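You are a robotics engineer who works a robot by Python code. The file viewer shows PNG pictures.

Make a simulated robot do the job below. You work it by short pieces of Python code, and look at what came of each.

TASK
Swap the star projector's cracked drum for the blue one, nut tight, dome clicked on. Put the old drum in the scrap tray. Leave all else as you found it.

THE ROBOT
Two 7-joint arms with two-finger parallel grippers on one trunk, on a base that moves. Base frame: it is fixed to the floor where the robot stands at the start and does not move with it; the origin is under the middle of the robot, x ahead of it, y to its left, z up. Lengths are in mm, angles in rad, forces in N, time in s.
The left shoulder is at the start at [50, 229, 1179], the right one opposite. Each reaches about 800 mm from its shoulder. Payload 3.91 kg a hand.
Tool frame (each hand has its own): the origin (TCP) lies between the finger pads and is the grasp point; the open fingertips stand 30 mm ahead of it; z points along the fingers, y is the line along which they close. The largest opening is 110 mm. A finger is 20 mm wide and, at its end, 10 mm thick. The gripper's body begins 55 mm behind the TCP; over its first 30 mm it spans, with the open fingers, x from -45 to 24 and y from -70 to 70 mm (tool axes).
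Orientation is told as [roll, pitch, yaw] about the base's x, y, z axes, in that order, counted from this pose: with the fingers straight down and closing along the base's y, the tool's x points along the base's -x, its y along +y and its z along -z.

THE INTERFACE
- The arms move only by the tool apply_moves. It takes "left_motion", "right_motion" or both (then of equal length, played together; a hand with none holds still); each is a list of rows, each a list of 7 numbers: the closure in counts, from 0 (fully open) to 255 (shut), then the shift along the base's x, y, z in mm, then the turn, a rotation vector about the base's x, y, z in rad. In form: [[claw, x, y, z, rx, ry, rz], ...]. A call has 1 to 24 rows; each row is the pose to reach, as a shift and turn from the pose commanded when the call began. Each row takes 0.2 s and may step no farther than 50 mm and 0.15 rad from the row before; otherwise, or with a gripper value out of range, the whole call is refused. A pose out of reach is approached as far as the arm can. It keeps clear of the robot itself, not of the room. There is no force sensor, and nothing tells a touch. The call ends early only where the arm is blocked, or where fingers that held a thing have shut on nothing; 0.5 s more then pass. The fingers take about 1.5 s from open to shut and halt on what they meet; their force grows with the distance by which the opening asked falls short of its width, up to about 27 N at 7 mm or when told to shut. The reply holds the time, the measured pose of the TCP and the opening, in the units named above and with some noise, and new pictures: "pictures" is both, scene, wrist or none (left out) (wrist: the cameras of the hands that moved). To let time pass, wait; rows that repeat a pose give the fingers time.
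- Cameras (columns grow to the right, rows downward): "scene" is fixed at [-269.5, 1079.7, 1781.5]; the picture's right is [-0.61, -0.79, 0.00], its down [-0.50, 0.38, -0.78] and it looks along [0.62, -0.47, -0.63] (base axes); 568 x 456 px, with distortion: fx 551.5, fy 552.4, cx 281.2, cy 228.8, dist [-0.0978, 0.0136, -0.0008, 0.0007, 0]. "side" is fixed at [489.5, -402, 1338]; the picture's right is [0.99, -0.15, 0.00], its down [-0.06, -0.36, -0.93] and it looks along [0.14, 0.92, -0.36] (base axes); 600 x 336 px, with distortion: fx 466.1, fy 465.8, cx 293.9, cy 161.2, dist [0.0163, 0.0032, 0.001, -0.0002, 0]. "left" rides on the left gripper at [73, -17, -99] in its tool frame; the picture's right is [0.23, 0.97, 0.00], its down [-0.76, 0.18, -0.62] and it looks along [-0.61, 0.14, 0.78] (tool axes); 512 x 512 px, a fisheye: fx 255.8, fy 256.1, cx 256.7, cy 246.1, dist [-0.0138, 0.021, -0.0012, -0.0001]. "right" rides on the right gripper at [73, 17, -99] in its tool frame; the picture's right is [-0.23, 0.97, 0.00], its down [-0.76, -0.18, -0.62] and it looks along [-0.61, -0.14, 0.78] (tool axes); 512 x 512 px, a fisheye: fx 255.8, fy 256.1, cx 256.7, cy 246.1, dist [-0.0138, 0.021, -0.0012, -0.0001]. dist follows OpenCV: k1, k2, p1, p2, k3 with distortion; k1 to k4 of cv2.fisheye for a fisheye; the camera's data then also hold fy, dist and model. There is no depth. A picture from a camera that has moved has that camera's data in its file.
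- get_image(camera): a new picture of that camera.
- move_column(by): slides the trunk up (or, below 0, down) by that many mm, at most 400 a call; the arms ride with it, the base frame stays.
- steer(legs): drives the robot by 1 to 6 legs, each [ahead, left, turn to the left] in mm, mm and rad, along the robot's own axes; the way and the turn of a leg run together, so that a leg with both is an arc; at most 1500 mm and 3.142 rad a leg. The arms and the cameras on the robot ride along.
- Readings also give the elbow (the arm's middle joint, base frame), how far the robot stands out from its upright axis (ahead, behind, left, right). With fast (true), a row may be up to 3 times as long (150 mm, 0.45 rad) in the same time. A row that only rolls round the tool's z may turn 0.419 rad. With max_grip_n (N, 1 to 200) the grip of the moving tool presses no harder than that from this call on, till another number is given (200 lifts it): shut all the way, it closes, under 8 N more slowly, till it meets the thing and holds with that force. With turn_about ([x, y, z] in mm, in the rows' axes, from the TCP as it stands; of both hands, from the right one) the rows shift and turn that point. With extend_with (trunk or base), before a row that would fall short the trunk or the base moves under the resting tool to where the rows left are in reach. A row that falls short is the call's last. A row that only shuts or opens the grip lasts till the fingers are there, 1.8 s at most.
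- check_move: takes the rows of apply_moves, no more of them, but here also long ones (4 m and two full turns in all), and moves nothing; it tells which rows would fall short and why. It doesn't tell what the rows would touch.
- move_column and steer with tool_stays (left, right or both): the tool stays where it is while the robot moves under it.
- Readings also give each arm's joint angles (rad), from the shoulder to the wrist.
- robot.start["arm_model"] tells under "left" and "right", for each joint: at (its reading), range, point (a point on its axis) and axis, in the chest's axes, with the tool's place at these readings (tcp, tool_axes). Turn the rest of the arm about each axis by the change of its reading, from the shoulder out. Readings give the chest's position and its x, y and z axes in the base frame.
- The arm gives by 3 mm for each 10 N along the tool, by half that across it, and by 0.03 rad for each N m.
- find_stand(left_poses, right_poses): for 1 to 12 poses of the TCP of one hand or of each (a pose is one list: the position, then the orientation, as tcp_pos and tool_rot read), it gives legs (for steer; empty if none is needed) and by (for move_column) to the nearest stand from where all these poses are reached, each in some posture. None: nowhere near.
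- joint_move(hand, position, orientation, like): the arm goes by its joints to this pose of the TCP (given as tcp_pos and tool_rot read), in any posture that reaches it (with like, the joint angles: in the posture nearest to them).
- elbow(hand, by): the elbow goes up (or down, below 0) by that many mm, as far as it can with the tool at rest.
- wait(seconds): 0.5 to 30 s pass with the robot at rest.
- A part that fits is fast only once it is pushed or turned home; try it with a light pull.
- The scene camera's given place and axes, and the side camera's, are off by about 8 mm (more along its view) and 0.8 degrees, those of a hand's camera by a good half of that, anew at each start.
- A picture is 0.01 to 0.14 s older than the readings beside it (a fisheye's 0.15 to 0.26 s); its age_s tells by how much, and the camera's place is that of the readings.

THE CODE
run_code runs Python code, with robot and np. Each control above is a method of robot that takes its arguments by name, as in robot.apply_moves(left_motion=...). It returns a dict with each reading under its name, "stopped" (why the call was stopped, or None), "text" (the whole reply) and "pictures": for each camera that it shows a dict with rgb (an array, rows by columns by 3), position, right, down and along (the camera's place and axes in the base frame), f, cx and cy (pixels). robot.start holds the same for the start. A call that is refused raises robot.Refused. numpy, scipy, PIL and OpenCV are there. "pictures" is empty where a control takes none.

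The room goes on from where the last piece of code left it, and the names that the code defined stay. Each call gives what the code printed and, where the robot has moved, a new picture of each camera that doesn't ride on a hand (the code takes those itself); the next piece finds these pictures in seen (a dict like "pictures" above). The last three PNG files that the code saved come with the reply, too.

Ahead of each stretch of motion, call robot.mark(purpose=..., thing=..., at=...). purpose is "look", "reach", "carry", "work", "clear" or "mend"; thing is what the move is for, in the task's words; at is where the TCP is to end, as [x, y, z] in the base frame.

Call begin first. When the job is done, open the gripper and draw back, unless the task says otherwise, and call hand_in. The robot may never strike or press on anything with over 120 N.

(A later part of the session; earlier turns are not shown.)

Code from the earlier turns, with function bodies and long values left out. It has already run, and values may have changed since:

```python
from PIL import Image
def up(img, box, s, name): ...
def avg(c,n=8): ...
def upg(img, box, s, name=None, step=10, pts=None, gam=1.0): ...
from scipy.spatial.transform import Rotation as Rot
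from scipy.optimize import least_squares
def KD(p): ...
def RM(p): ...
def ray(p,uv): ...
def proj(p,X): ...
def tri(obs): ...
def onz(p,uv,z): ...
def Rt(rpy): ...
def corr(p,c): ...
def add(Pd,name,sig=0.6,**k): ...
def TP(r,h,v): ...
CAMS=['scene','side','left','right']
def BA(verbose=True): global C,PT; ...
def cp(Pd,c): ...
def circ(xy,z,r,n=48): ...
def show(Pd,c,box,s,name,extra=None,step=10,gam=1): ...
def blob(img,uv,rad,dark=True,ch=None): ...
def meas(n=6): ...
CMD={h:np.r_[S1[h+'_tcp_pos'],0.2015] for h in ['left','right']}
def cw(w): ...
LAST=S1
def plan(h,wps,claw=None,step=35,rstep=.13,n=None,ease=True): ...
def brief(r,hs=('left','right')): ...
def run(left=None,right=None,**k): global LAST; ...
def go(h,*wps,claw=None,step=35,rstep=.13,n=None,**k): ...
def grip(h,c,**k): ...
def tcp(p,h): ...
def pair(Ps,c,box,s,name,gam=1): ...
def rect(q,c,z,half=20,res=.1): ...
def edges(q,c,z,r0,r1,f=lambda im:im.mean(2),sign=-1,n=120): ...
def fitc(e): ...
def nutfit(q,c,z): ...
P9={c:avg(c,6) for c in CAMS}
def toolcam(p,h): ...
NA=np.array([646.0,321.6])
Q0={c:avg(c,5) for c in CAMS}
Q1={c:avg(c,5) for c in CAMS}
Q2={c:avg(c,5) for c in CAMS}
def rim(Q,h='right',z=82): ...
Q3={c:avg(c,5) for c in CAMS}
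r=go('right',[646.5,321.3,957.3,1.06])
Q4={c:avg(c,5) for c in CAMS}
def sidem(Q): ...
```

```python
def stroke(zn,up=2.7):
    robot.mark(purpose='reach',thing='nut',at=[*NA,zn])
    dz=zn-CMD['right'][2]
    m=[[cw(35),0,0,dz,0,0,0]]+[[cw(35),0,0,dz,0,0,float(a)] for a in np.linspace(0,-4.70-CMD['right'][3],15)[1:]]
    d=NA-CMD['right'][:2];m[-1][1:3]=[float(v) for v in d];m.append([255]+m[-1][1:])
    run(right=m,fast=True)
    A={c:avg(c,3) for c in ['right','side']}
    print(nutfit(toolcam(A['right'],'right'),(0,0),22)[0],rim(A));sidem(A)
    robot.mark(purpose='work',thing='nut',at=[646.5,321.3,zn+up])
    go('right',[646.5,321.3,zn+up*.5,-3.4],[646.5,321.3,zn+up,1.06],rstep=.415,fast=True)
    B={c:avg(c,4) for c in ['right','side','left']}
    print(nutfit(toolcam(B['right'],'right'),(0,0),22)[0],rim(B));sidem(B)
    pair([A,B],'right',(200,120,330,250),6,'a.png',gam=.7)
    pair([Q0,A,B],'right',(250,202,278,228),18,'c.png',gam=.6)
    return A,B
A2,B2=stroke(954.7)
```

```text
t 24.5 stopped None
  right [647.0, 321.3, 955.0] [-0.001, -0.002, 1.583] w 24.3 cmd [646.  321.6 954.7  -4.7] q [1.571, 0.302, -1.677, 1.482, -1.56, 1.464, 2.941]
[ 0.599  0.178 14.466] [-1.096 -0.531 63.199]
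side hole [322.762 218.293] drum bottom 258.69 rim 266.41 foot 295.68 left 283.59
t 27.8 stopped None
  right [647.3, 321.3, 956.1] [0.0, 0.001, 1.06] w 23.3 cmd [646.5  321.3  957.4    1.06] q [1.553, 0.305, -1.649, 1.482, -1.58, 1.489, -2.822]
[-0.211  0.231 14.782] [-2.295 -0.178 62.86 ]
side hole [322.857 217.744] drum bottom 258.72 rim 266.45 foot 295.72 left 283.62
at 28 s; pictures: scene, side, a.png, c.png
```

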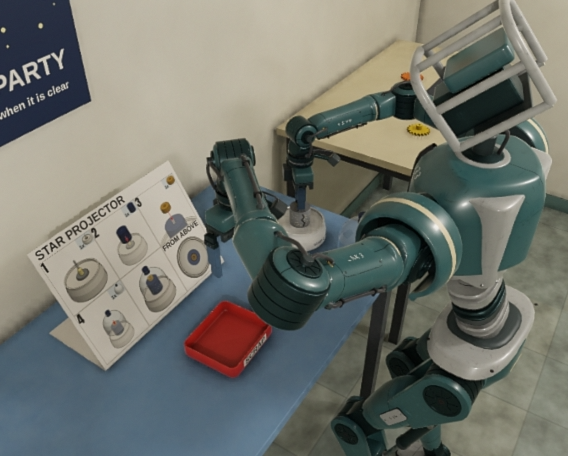

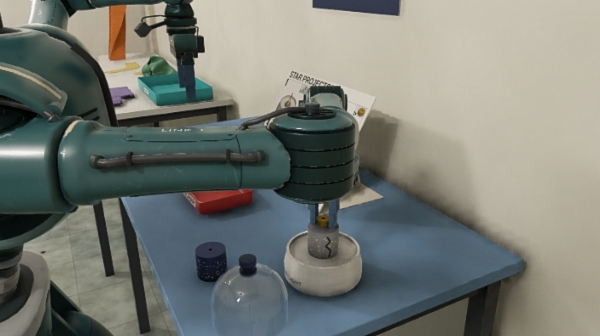

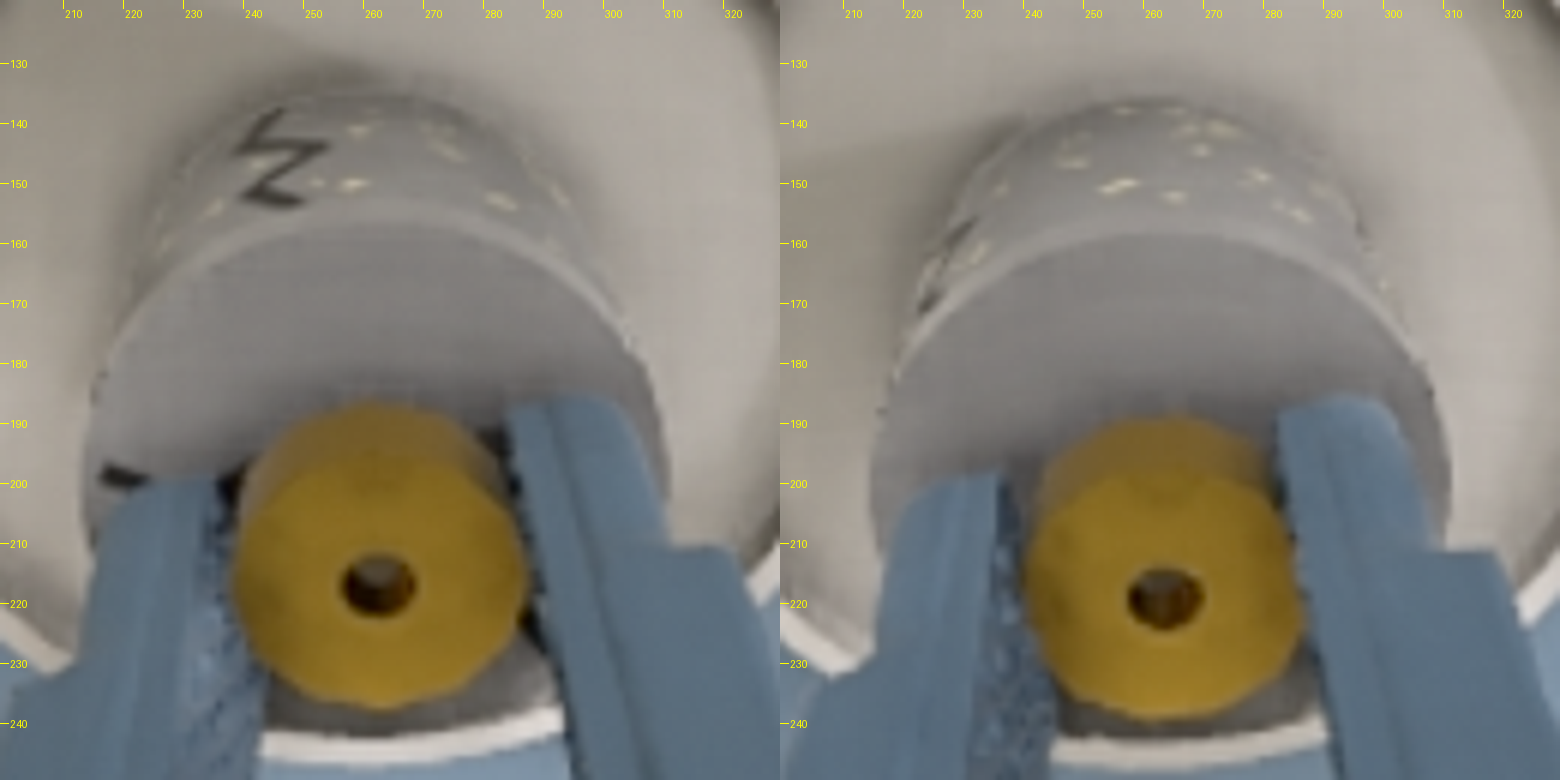

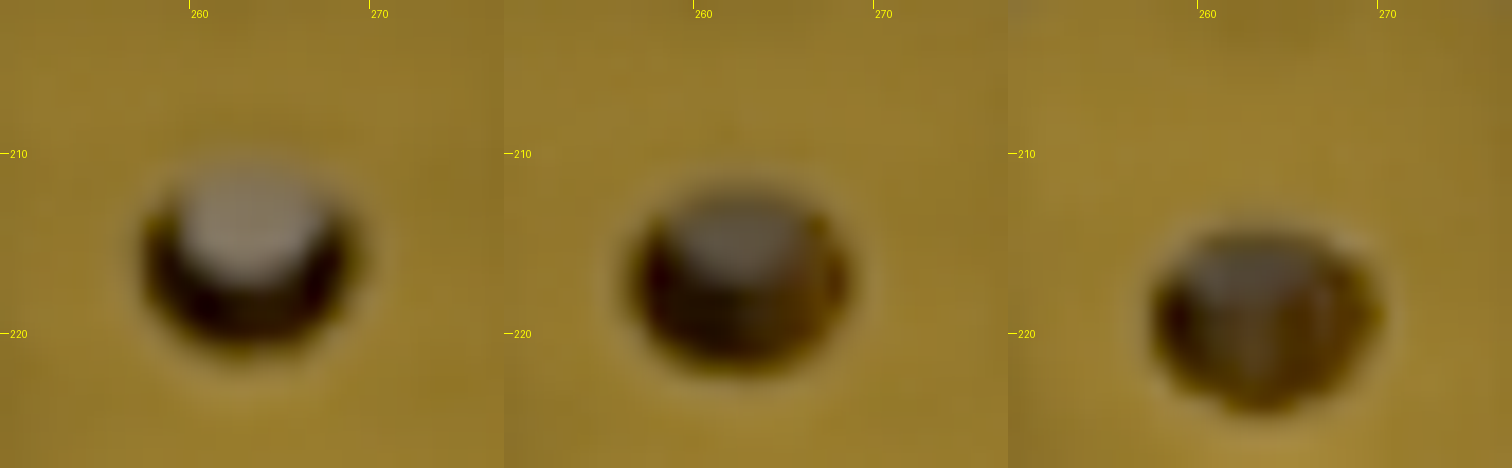

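```python
A3,B3=stroke(955.8,up=3.0)
```

```text
t 31.2 stopped None
  right [646.9, 321.4, 956.7] [-0.002, 0.001, 1.578] w 24.7 cmd [646.  321.6 955.8  -4.7] q [1.574, 0.3, -1.676, 1.482, -1.56, 1.468, 2.944]
[-1.124  0.609 12.877] [-0.778  0.342 62.545]
side hole [322.702 217.712] drum bottom 258.7 rim 266.44 foot 295.63 left 283.63
t 34.6 stopped None
  right [647.5, 321.1, 957.9] [-0.001, -0.001, 1.062] w 24.6 cmd [646.5  321.3  958.8    1.06] q [1.557, 0.304, -1.651, 1.48, -1.578, 1.487, -2.822]
[-1.204  0.299 12.823] [-0.515  0.124 62.244]
side hole [323.189 217.243] drum bottom 258.73 rim 266.42 foot 295.66 left 283.62
at 35 s; pictures: scene, side, a.png, c.png
```

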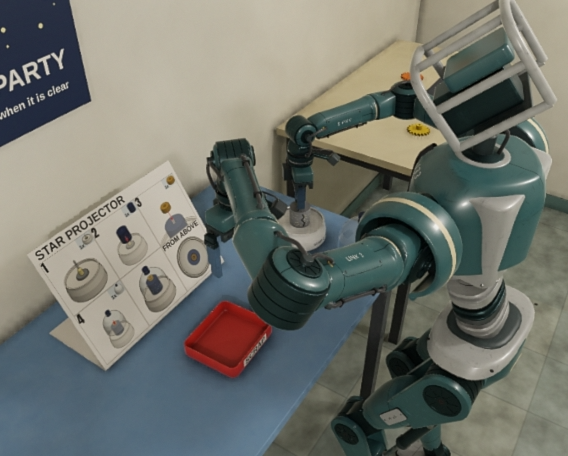

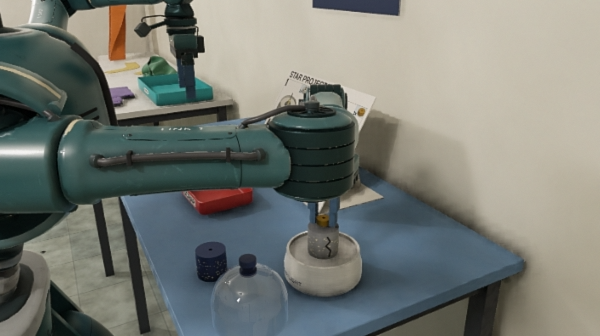

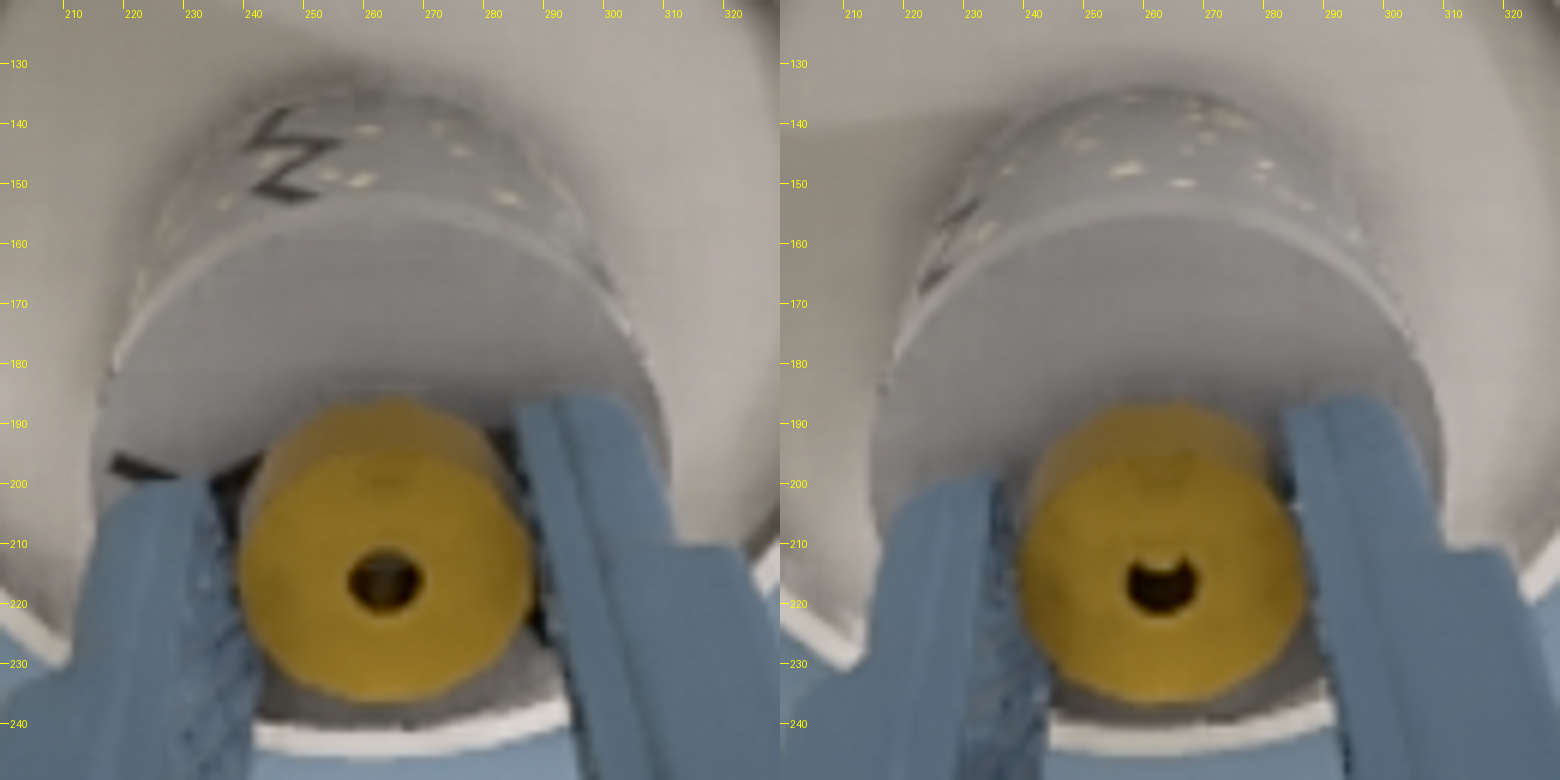

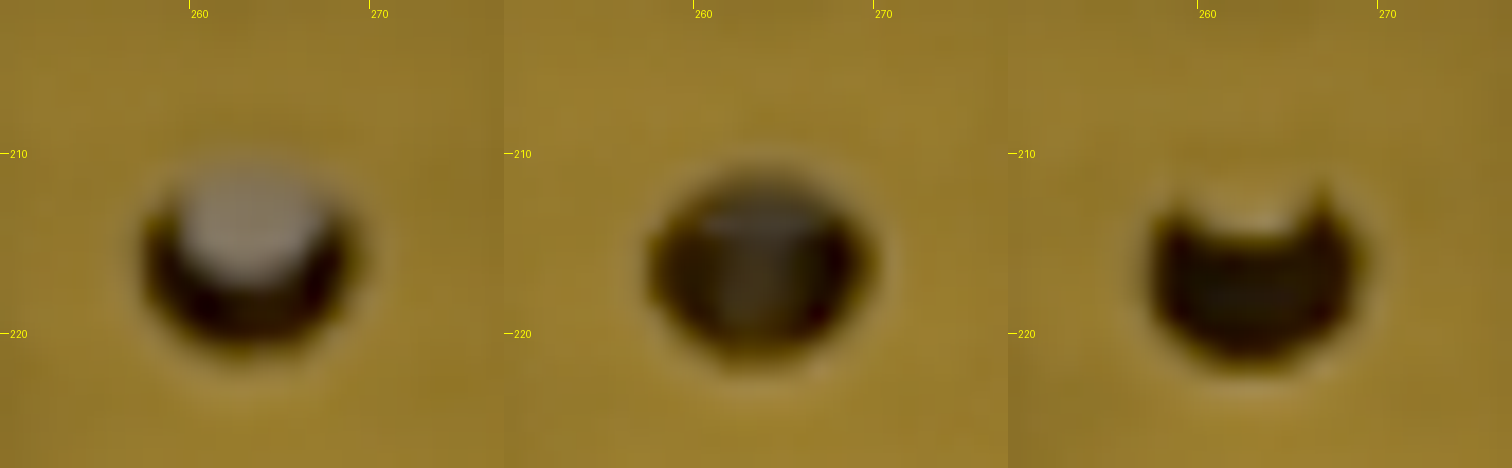

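```python
A4,B4=stroke(956.7,up=3.0)
```

```text
t 38.0 stopped None
  right [645.5, 321.7, 958.4] [-0.001, 0.002, 1.578] w 24.7 cmd [646.  321.6 956.7  -4.7] q [1.574, 0.297, -1.674, 1.478, -1.56, 1.471, 2.944]
[ 0.231  0.357 12.778] [ 0.689  0.094 62.035]
side hole [323.149 217.258] drum bottom 258.67 rim 266.4 foot 295.61 left 283.62
t 41.2 stopped None
  right [646.4, 322.2, 960.5] [0.002, 0.004, 1.062] w 24.7 cmd [646.5  321.3  959.7    1.06] q [1.559, 0.298, -1.648, 1.473, -1.573, 1.492, -2.826]
[ 0.174  0.364 12.729] [ 1.497 -0.094 61.399]
side hole [322.919 216.483] drum bottom 258.69 rim 266.38 foot 295.65 left 283.64
at 41 s; pictures: scene, side, a.png, c.png
```

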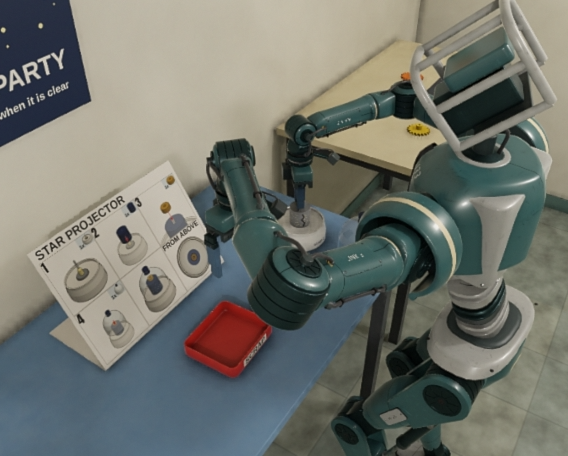

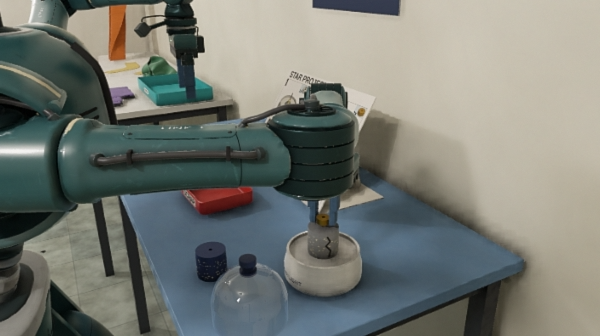

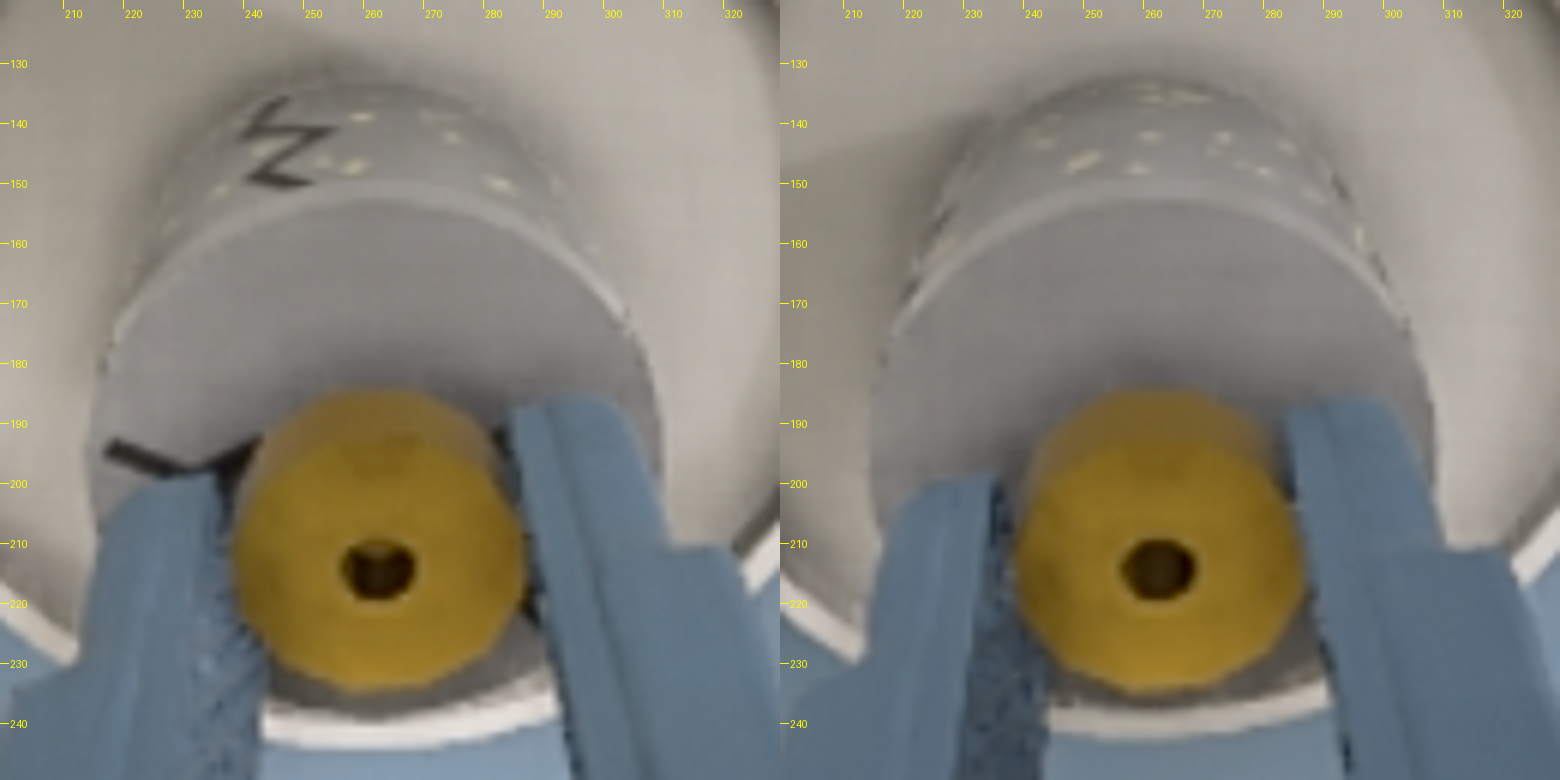

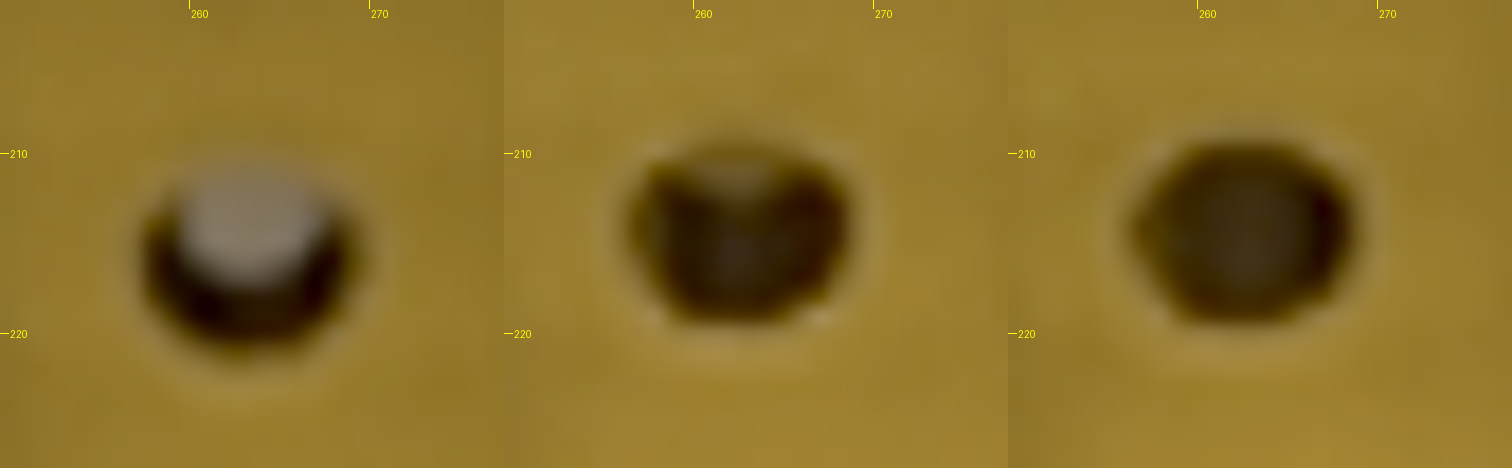

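```python
robot.mark(purpose='carry',thing='nut',at=[646.5,321.3,975])
r=go('right',[646.5,321.3,963.2,1.06],n=2)
Q5={c:avg(c,4) for c in ['right','side']};print(rim(Q5,z=88));sidem(Q5)
if r['right_tcp_pos'][2]>962.8 and blob(Q5['side']['rgb'],(323,215.5),2.5,ch=0)[1]<215.3:
    g=Q5['side']['rgb'].astype(float).mean(2);p=np.clip(np.diff(g[263:269,318:328].mean(1)),0,None)**2
    if 263.5+(p*np.arange(5)).sum()/p.sum()>266.1:
        r=go('right',[646.5,321.3,985,1.06],n=2)
        Q6={c:avg(c,5) for c in CAMS}
        pair([Q5,Q6],'right',(200,120,330,250),6,'a.png',gam=.7);pair([Q5,Q6],'side',(295,185,355,245),12,'b.png',gam=.7)
```

```text
t 41.8 stopped None
  right [646.6, 321.9, 961.9] [0.0, 0.002, 1.057] w 24.7 cmd [646.5  321.3  963.2    1.06] q [1.564, 0.302, -1.646, 1.478, -1.569, 1.494, -2.82]
[-1.135 -0.636 63.303]
side hole [322.773 215.267] drum bottom 258.68 rim 266.4 foot 295.64 left 283.64
at 42 s; pictures: scene, side
```

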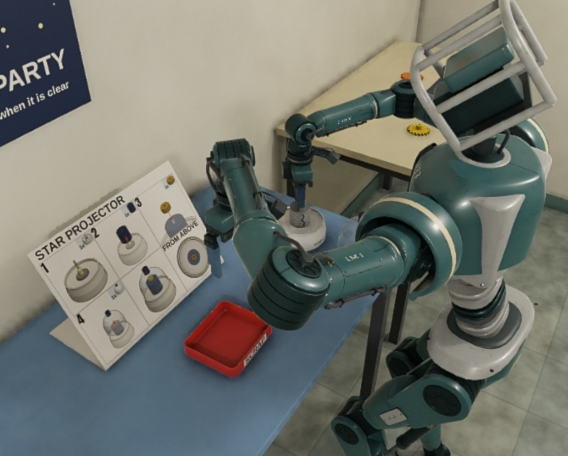

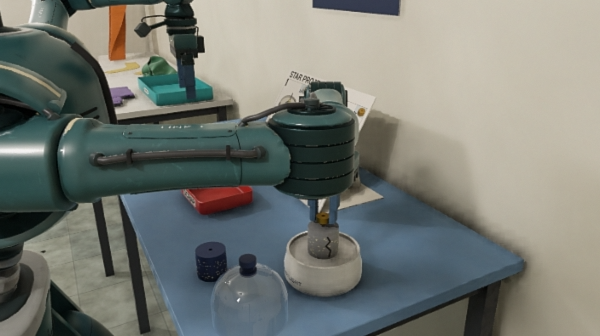

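```python
def pad(m,n,front=0,c0=None):
    m=[[c0 if c0 is not None else m[0][0],0,0,0,0,0,0]]*front+m
    return m+[m[-1]]*(n-len(m))
robot.mark(purpose='carry',thing='nut',at=[610,70,1030])
r=go('right',[646.5,321.3,982,1.06],n=2)
Q6={c:avg(c,5) for c in CAMS};print(rim(Q6,z=107.5),nutfit(toolcam(Q6['right'],'right'),(0,0),22))
pair([Q5,Q6],'right',(200,120,330,250),6,'a.png',gam=.7);pair([Q5,Q6],'side',(295,185,355,245),12,'b.png',gam=.7)
mr=plan('right',[[642,295,1000,1.02],[610,70,1030,.6]],step=38)
ml=plan('left',[[630,345,1020,.2015],[647,321,990,.2015]],claw=cw(78),step=38)
mr=pad(mr,len(ml))
print(len(ml),robot.check_move(left_motion=ml,right_motion=mr)['text'])
```

```text
t 42.6 stopped None
  right [647.0, 321.7, 981.8] [0.003, 0.004, 1.057] w 24.7 cmd [646.5  321.3  982.     1.06] q [1.595, 0.305, -1.623, 1.48, -1.541, 1.531, -2.822]
[-3.197 -0.729 63.497] (array([ 0.242,  0.347, 12.67 ]), np.float64(0.1685161354905116), np.float64(0.1631835969786855), np.float64(0.07415072288611287))
12 left hand would fall short: row 8, 9, 10, 11, 12 (row 8: joint 1, 2 at its end (1 is at the shoulder); short by 24.0 mm and 0.0 rad; the last pose is in reach with the trunk moved by -300.0 mm; with extend_with the robot looks for a place from which the rows are in reach)
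at 43 s; pictures: scene, side, a.png, b.png
```

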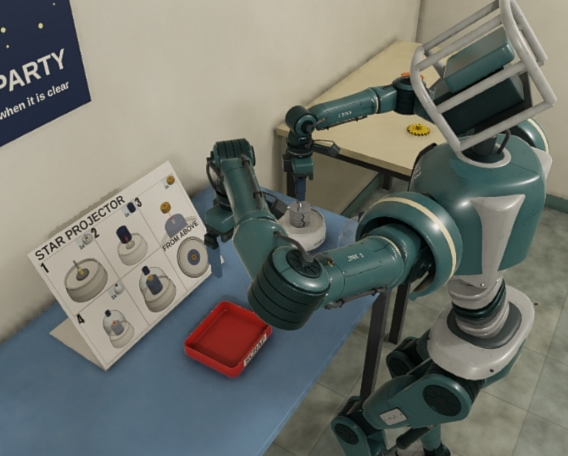

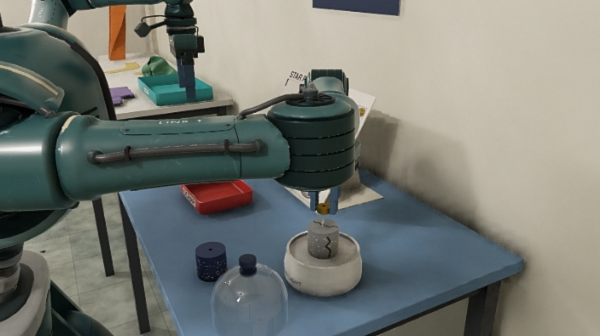

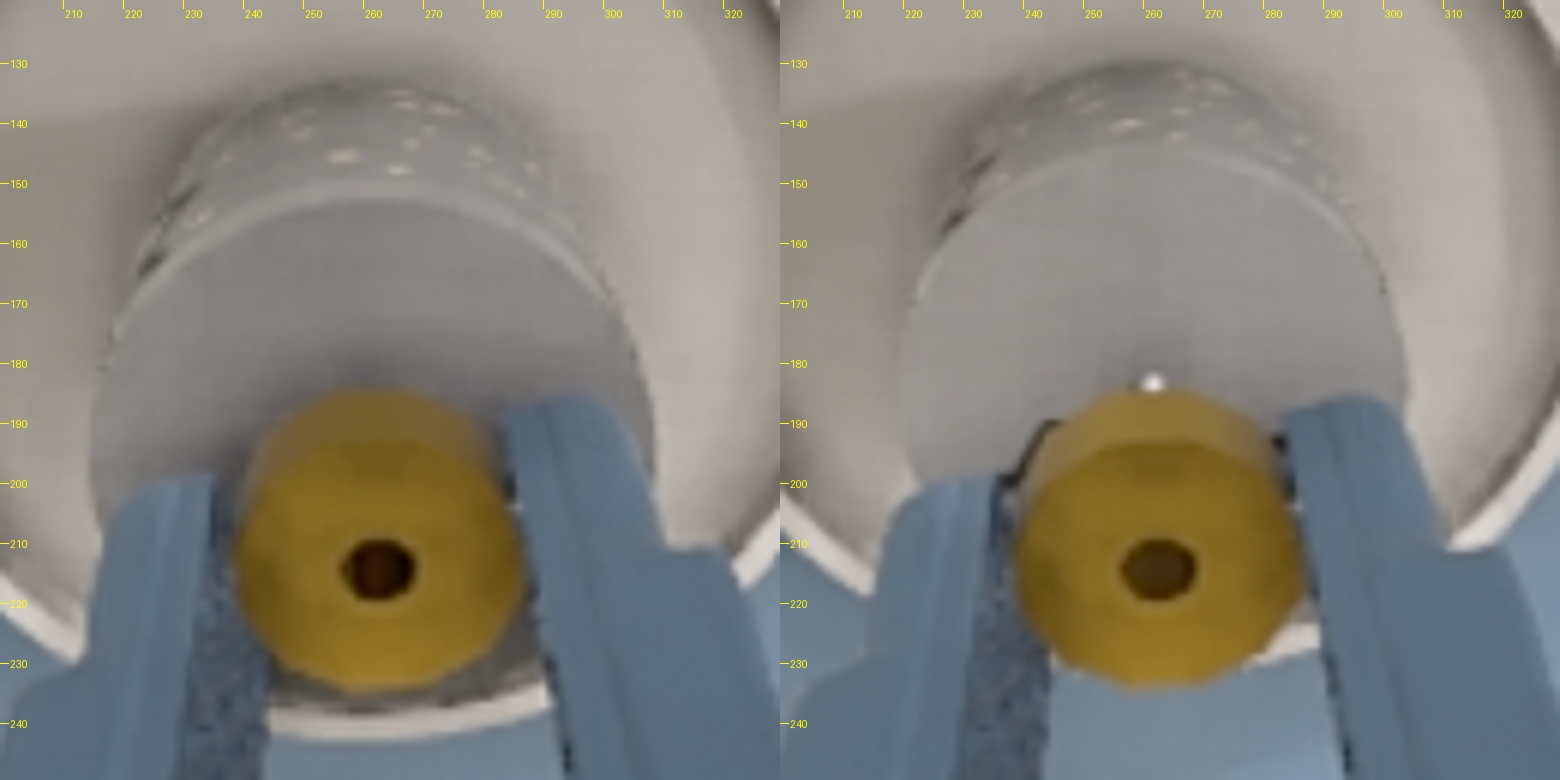

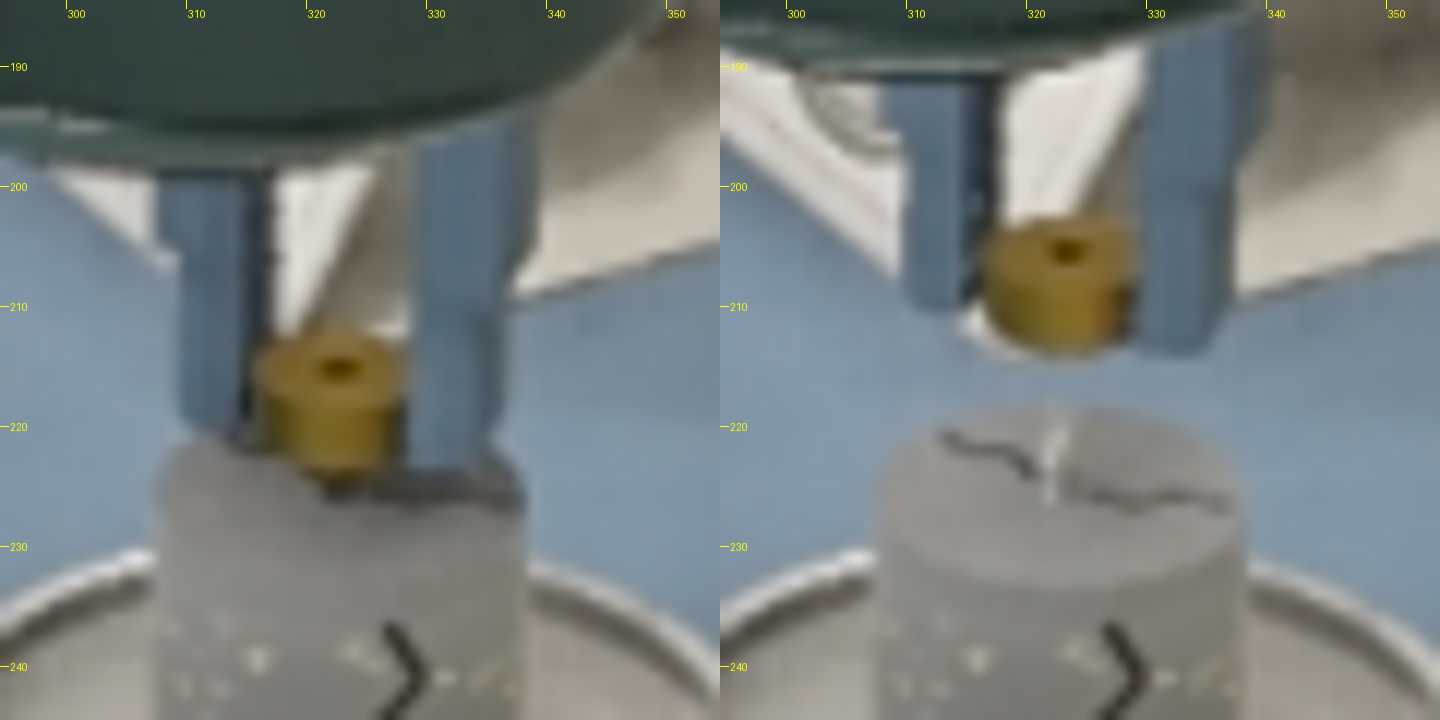

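```python
AM=robot.start['arm_model']
def FK(h,q,rd=None):
    rd=rd or LAST;m=AM[h];R=np.eye(3);t=np.zeros(3);pts=[]
    for i in range(7):
        p=np.array(m['point'][i]);a=np.array(m['axis'][i]);a=a/np.linalg.norm(a);pts.append(R@p+t)
        Ri=Rot.from_rotvec(a*(q[i]-m['at'][i])).as_matrix();t=t+R@(p-Ri@p);R=R@Ri
    A=np.array(rd['chest axes']).T;c=np.array(rd['chest position'])
    return c+A@(R@np.array(m['tcp'])+t),A@R@np.array(m['tool_axes']).T,[c+A@p for p in pts]
def IK(h,pos,yaw,q0):
    def f(q):
        p,R,_=FK(h,q);return np.r_[p-pos,300*Rot.from_matrix(R@Rt([0,0,yaw]).T).as_rotvec(),1*(q-q0)]
    return least_squares(f,q0).x
qn=np.array(LAST['left_joint angles']);print(FK('left',qn)[0])
for tgt in ([647,321,1020],[560,450,1060]):
    qg=IK('left',np.array(tgt),.2015,np.array([1.65,.15,1.55,1.2,1.55,-1.55,1.2]));print(qg)
    for s in np.linspace(0,1,9):
        p,R,pts=FK('left',qn+(qg-qn)*s);print(p.round(),R[:,2].round(2),pts[3].round())
for t in ([647,321,922],[447,684,876],[443,355,868],[443,355,1000]): print(t,IK('left',np.array(t),.2015,qg))
```

```text
[ 400.533  668.051 1127.619]
[ 1.175 -1.112  0.875  1.305  1.834 -4.439  3.044]
[ 401.  668. 1128.] [ 0. -0. -1.] [ 119.  772. 1302.]
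[ 382.  690. 1139.] [ 0.   -0.19 -0.98] [ 123.  798. 1190.]
[ 364.  708. 1127.] [-0.04 -0.39 -0.92] [ 164.  786. 1085.]
[ 361.  715. 1093.] [-0.15 -0.54 -0.83] [ 235.  739. 1006.]
[ 381.  706. 1047.] [-0.32 -0.58 -0.75] [316. 660. 966.]
[ 431.  673. 1001.] [-0.47 -0.49 -0.74] [385. 559. 969.]
[508. 604. 971.] [-0.5  -0.29 -0.82] [ 424.  448. 1009.]
[592. 489. 975.] [-0.34 -0.08 -0.94] [ 418.  342. 1070.]
[ 647.  321. 1020.] [-0. -0. -1.] [ 364.  254. 1134.]
[ 0.941 -0.302  3.017  4.699  3.01  -2.552  0.208]
[ 401.  668. 1128.] [ 0. -0. -1.] [ 119.  772. 1302.]
[ 347.  577. 1154.] [ 0.2  -0.1  -0.98] [ 114.  793. 1225.]
[ 294.  542. 1136.] [ 0.45 -0.06 -0.89] [ 129.  797. 1146.]
[ 296.  535. 1087.] [ 0.71  0.08 -0.7 ] [ 163.  781. 1072.]
[ 352.  534. 1052.] [ 0.83  0.3  -0.47] [ 213.  746. 1010.]
[ 428.  537. 1047.] [ 0.74  0.54 -0.39] [272. 692. 968.]
[ 493.  536. 1056.] [ 0.54  0.63 -0.56] [332. 621. 951.]
[ 538.  512. 1059.] [ 0.29  0.43 -0.85] [381. 537. 959.]
[ 560.  450. 1060.] [ 0.  0. -1.] [410. 448. 990.]
[647, 321, 922] [ 0.836 -0.503  2.93   5.262  2.969 -1.951  0.455]
[447, 684, 876] [ 0.34   0.202  3.473  4.524  3.225 -2.145 -0.336]
[443, 355, 868] [ 0.142 -0.288  2.592  4.413  2.944 -2.136  0.485]
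[443, 355, 1000] [ 0.483 -0.469  2.638  4.323  2.895 -2.596  0.451]
at 43 s; pictures: none, as the robot has not moved
```

```python
def IK(h,pos,yaw,q0,ez=1200):
    lo,hi=np.array(AM[h]['range']).T
    def f(q):
        p,R,pts=FK(h,q);return np.r_[p-pos,300*Rot.from_matrix(R@Rt([0,0,yaw]).T).as_rotvec(),.05*(pts[3][2]-ez)]
    s=least_squares(f,np.clip(q0,lo+.01,hi-.01),bounds=(lo,hi));return s.x,s.cost
rng=np.random.default_rng(0);sols=[]
for i in range(30):
    lo,hi=np.array(AM['left']['range']).T
    q,c=IK('left',np.array([647,321,1020]),.2015,rng.uniform(lo,hi))
    if c<1 and not any(np.abs(q-s).max()<.1 for s in sols): sols.append(q);print(q,c)
qg=min(sols,key=lambda q:np.abs(q-qn).sum())
for s in np.linspace(0,1,9):
    p,R,pts=FK('left',qn+(qg-qn)*s);print(p.round(),R[:,2].round(2),pts[3].round())
for t in ([647,321,922],[447,684,876],[443,355,868],[443,355,1000]): print(t,IK('left',np.array(t),.2015,qg,1170))
```

```text
[ 1.633  0.099 -1.563  1.305  1.627 -1.601  1.206] 5.829575116464993e-26
[ 1.633  0.099 -1.564  1.305 -1.514  1.6   -1.935] 1.1242146452540282e-25
[ 401.  668. 1128.] [ 0. -0. -1.] [ 119.  772. 1302.]
[ 418.  691. 1100.] [ 0.09 -0.2  -0.98] [ 112.  792. 1231.]
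[ 450.  687. 1064.] [ 0.13 -0.38 -0.91] [ 136.  799. 1163.]
[ 495.  654. 1030.] [ 0.12 -0.52 -0.85] [ 186.  793. 1110.]
[ 544.  594. 1009.] [ 0.05 -0.59 -0.81] [ 253.  772. 1081.]
[ 586.  517. 1002.] [-0.05 -0.58 -0.82] [ 326.  738. 1079.]
[ 614.  438. 1004.] [-0.12 -0.47 -0.88] [ 393.  690. 1102.]
[ 632.  370. 1010.] [-0.11 -0.27 -0.96] [ 443.  631. 1146.]
[ 647.  321. 1020.] [ 0. -0. -1.] [ 469.  563. 1200.]
[647, 321, 922] (array([ 1.55 ,  0.079, -1.768,  1.283,  1.608, -1.374,  1.201]), np.float64(3.2485901486244465e-26))
[447, 684, 876] (array([ 1.527,  1.357, -1.914,  2.021,  1.387, -1.229,  0.696]), np.float64(5.860330789696141e-26))
[443, 355, 868] (array([ 1.564,  0.337, -2.009,  2.132,  1.32 , -1.205,  1.843]), np.float64(8.073328841234013e-23))
[443, 355, 1000] (array([ 1.53 ,  0.419, -1.499,  2.222,  1.575, -1.637,  1.8  ]), np.float64(1.1416738395721907e-26))
at 43 s; pictures: none, as the robot has not moved
```

```python
robot.mark(purpose='carry',thing='nut',at=[610,70,1030])
mr=plan('right',[[642,295,1000,1.02],[610,70,1030,.6]],step=42)
print(robot.check_move(right_motion=mr)['text'])
run(right=mr)
robot.mark(purpose='reach',thing='cracked drum',at=[647,321,922])
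r=robot.joint_move(hand='left',position=[647,321,1010],orientation=[0,0,.2015],like=[float(v) for v in qg]);LAST=r
CMD['left']=np.array([647,321,1010,.2015]);print(r['text'])
D0={c:avg(c,5) for c in CAMS};print(tcp(D0['left'],'left'))
show(D0,'left',(130,50,400,300),4,'a.png');Image.fromarray(D0['right']['rgb']).resize((1024,1024)).save('b.png')
```

```text
every row is in reach
t 44.5 stopped None
  right [611.7, 68.8, 1029.1] [-0.001, 0.001, 0.599] w 24.7 cmd [ 610.    70.  1030.     0.6] q [1.693, 1.119, -1.58, 2.033, -1.477, 1.637, -2.62]
time_s: 48.4
left_tcp_pos: [647.3, 320.6, 1010.5]
left_tool_rot: [0.001, -0.002, 0.204]
left_width: 110.1
left_joint angles: [1.597, 0.098, -1.534, 1.306, 1.583, -1.614, 1.21]
left_elbow: [471.9, 564.3, 1187.2]
right_tcp_pos: [612.5, 70.2, 1030.3]
right_tool_rot: [-0.001, 0.003, 0.599]
right_width: 24.5
right_joint angles: [1.696, 1.115, -1.578, 2.03, -1.475, 1.642, -2.62]
right_elbow: [462.2, -189.0, 1197.8]
trunk travel left (down, up): [-399.0, 104.0]
robot x, y, heading: [163.3, 254.7, 0.201]
stands out: [531.0, 295.0, 298.0, 561.0]
chest position: [164.6, 257.5, 1177.4]
chest axes: [[0.9796, 0.2011, -0.0001], [-0.2011, 0.9796, 0.0001], [0.0001, -0.0001, 1.0]]
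(array([ 646.443,  321.2  , 1011.514]), array([-0.002, -0.003,  0.203]))
at 48 s; pictures: scene, side, a.png, b.png
```

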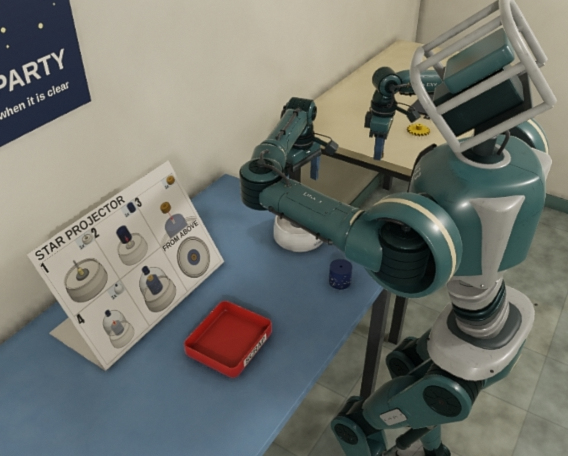

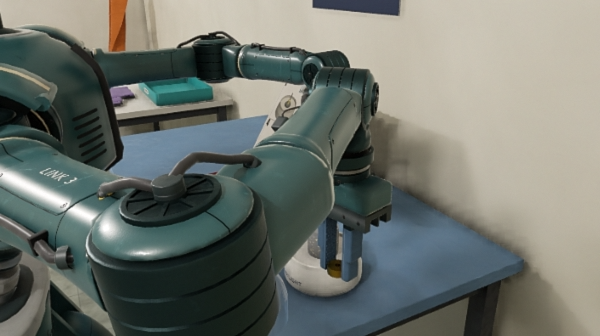

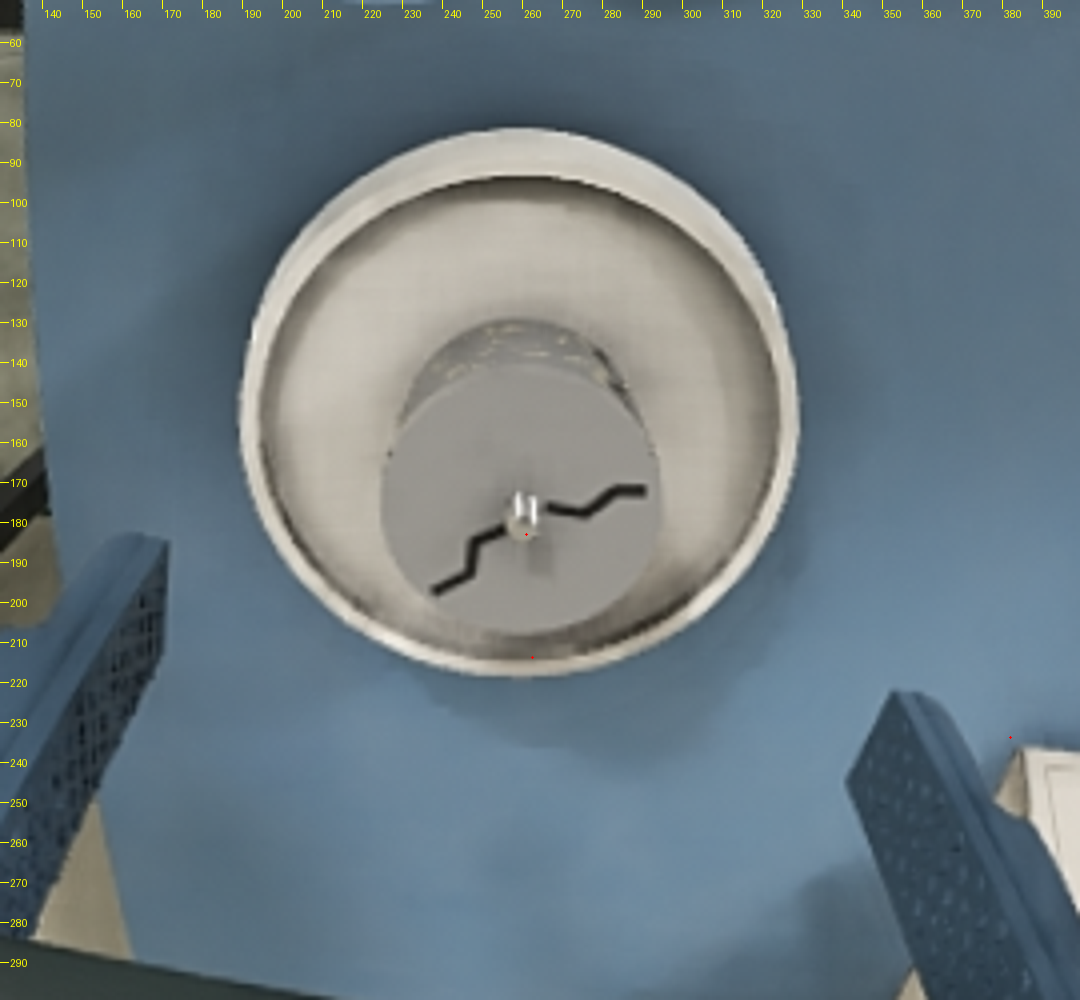

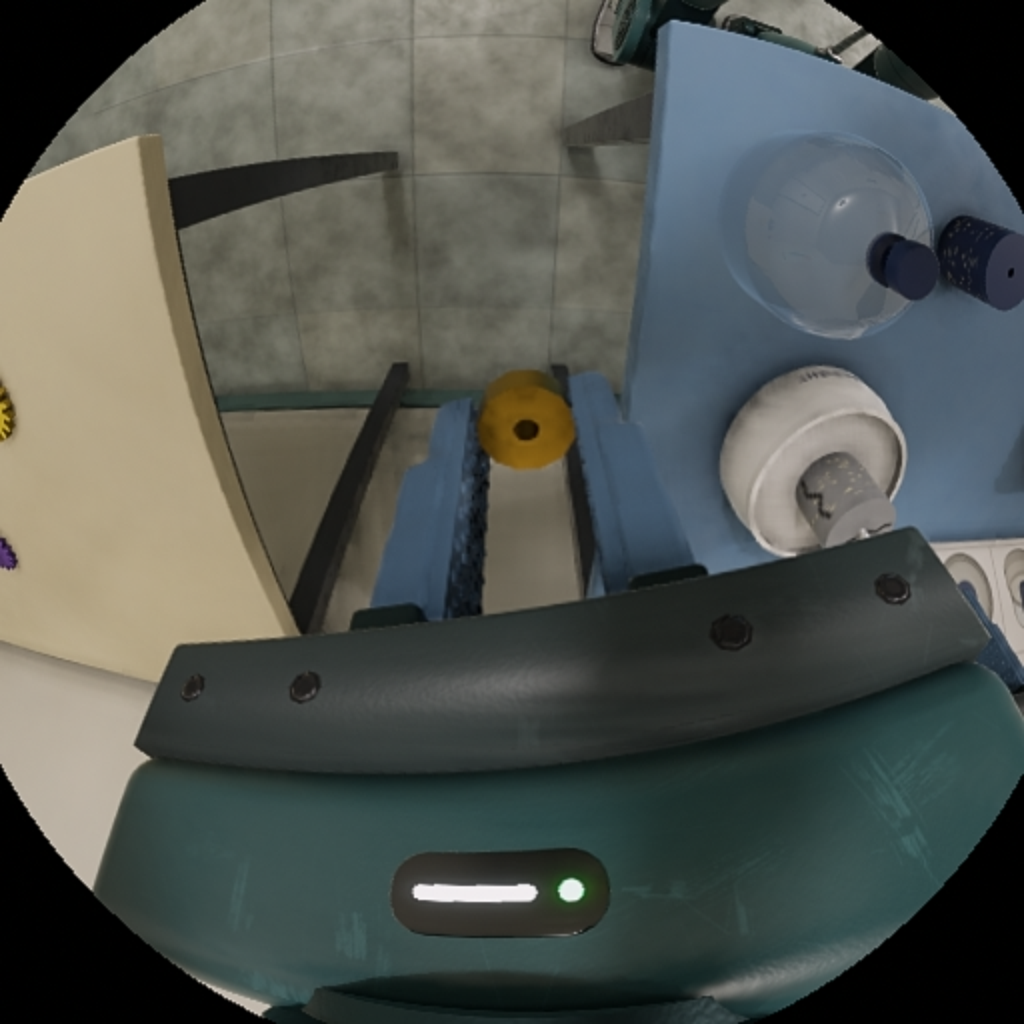

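```python
def rim3(Q,h,z0,c=(0,0),R=63.5,sel=None,dbg=None):
    q=toolcam(Q[h],h)
    e=edges(q,c,z0,60,67,sign=1,n=240)
    if sel is not None: e=e[sel(e[:,2])]
    x,_=fitc(e);k=abs(np.hypot(e[:,0]-x[0],e[:,1]-x[1])-x[2])<.5;x,err=fitc(e[k])
    if dbg: upg(Q[h]['rgb'],(130,40,400,310),4,dbg,pts=proj(q,np.c_[e[k,:2],np.full(k.sum(),z0)]))
    P=q['position']+(np.r_[x[:2],z0]-q['position'])*R/x[2]
    print('rim plane',x,'n',k.sum(),'err',round(err,2),'3d',P);return x,P
rim3(D0,'left',1010.5-872)
q=toolcam(D0['left'],'left');print('post',onz(q,(260.5,181),1010.5-929.5))
for uv in [(171,184.5),(170,212),(353.3,222),(341,245)]: print(onz(q,uv,30))
r=go('left',[647,321,950,.2015],[647,321,922,.2015],claw=cw(76),step=24)
D1={c:avg(c,5) for c in ['left','right']};print(tcp(D1['left'],'left'))
rim3(D1,'left',50,dbg='a.png')
```

```text
rim plane [-2.149 -0.72  63.333] n 229 err 0.13 3d [ -2.353  -0.664 139.121]
post [-0.337 -1.076 81.   ]
[  9.471 -55.491  30.   ]
[ -8.841 -55.19   30.   ]
[ 9.476 55.024 30.   ]
[-9.162 54.63  30.   ]
t 49.7 stopped None
  left [647.7, 320.7, 922.7] [0.0, -0.002, 0.204] w 76.1 cmd [647.  321.  922.    0.2] q [1.445, 0.093, -1.606, 1.288, 1.463, -1.491, 1.203]
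(array([646.485, 320.73 , 923.583]), array([-0.001, -0.002,  0.203]))
rim plane [-0.262 -0.381 62.553] n 165 err 0.1 3d [-1.404 -0.058 52.224]
at 50 s; pictures: scene, side, a.png
```

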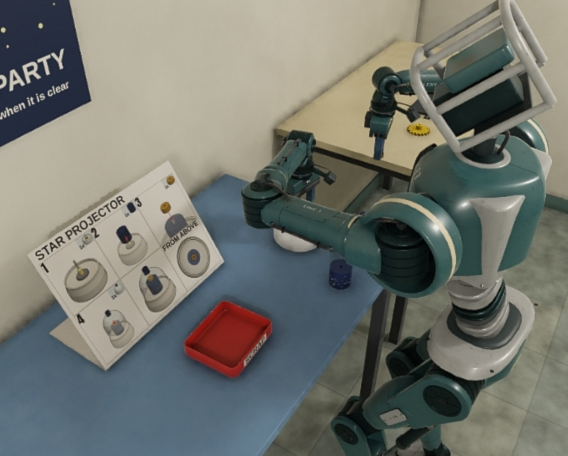

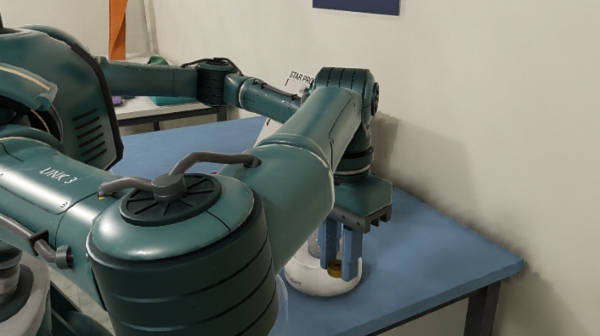

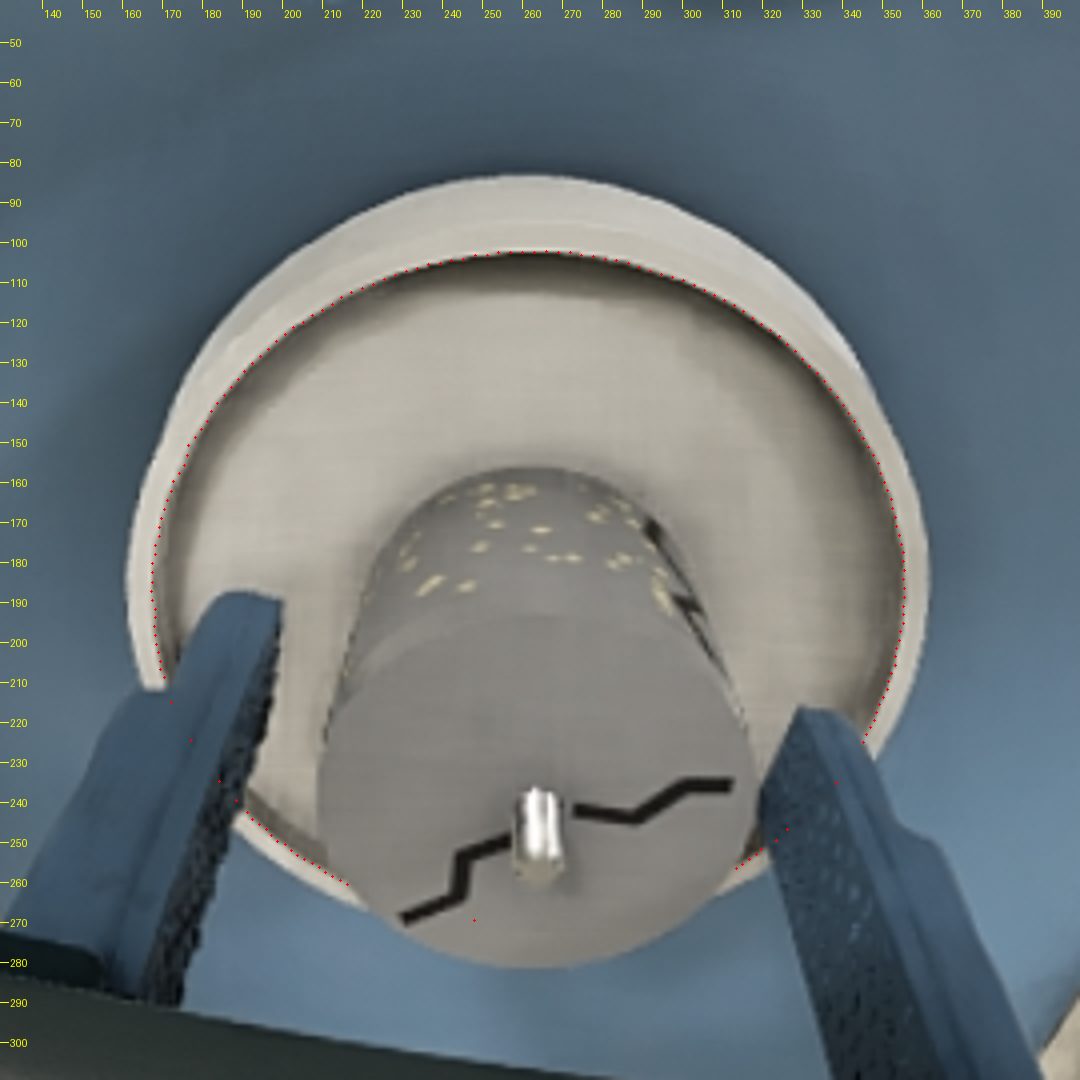

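```python
r=grip('left',255,max_grip_n=14)
D2={c:avg(c,6) for c in ['left','right']};rim3(D2,'left',52)
robot.mark(purpose='carry',thing='cracked drum',at=[447,684,875])
m=plan('left',[[647,321,1000,.2015]],n=1)
m=[[255,0,0,z,0,0,0] for z in (4,11,22,38,58,78)]
r=run(left=m)
D3={c:avg(c,6) for c in ['left','right']};rim3(D3,'left',130)
pair([D2,D3],'left',(160,70,370,300),4,'a.png');pair([D2,D3],'right',(350,175,480,290),6,'b.png')
```

```text
t 51.2 stopped None
  left [647.7, 321.4, 922.3] [0.0, -0.002, 0.204] w 54.8 cmd [647.  321.  922.    0.2] q [1.445, 0.093, -1.604, 1.285, 1.463, -1.491, 1.201]
rim plane [-1.952  0.013 63.946] n 164 err 0.09 3d [-1.414 -0.138 50.962]
t 52.8 stopped None
  left [647.5, 322.0, 1000.5] [0.0, 0.0, 0.204] w 54.8 cmd [ 647.   321.  1000.     0.2] q [1.567, 0.098, -1.527, 1.307, 1.555, -1.609, 1.211]
rim plane [-3.705  0.41  64.962] n 159 err 0.11 3d [ -1.93   -0.089 124.893]
at 53 s; pictures: scene, side, a.png, b.png
```

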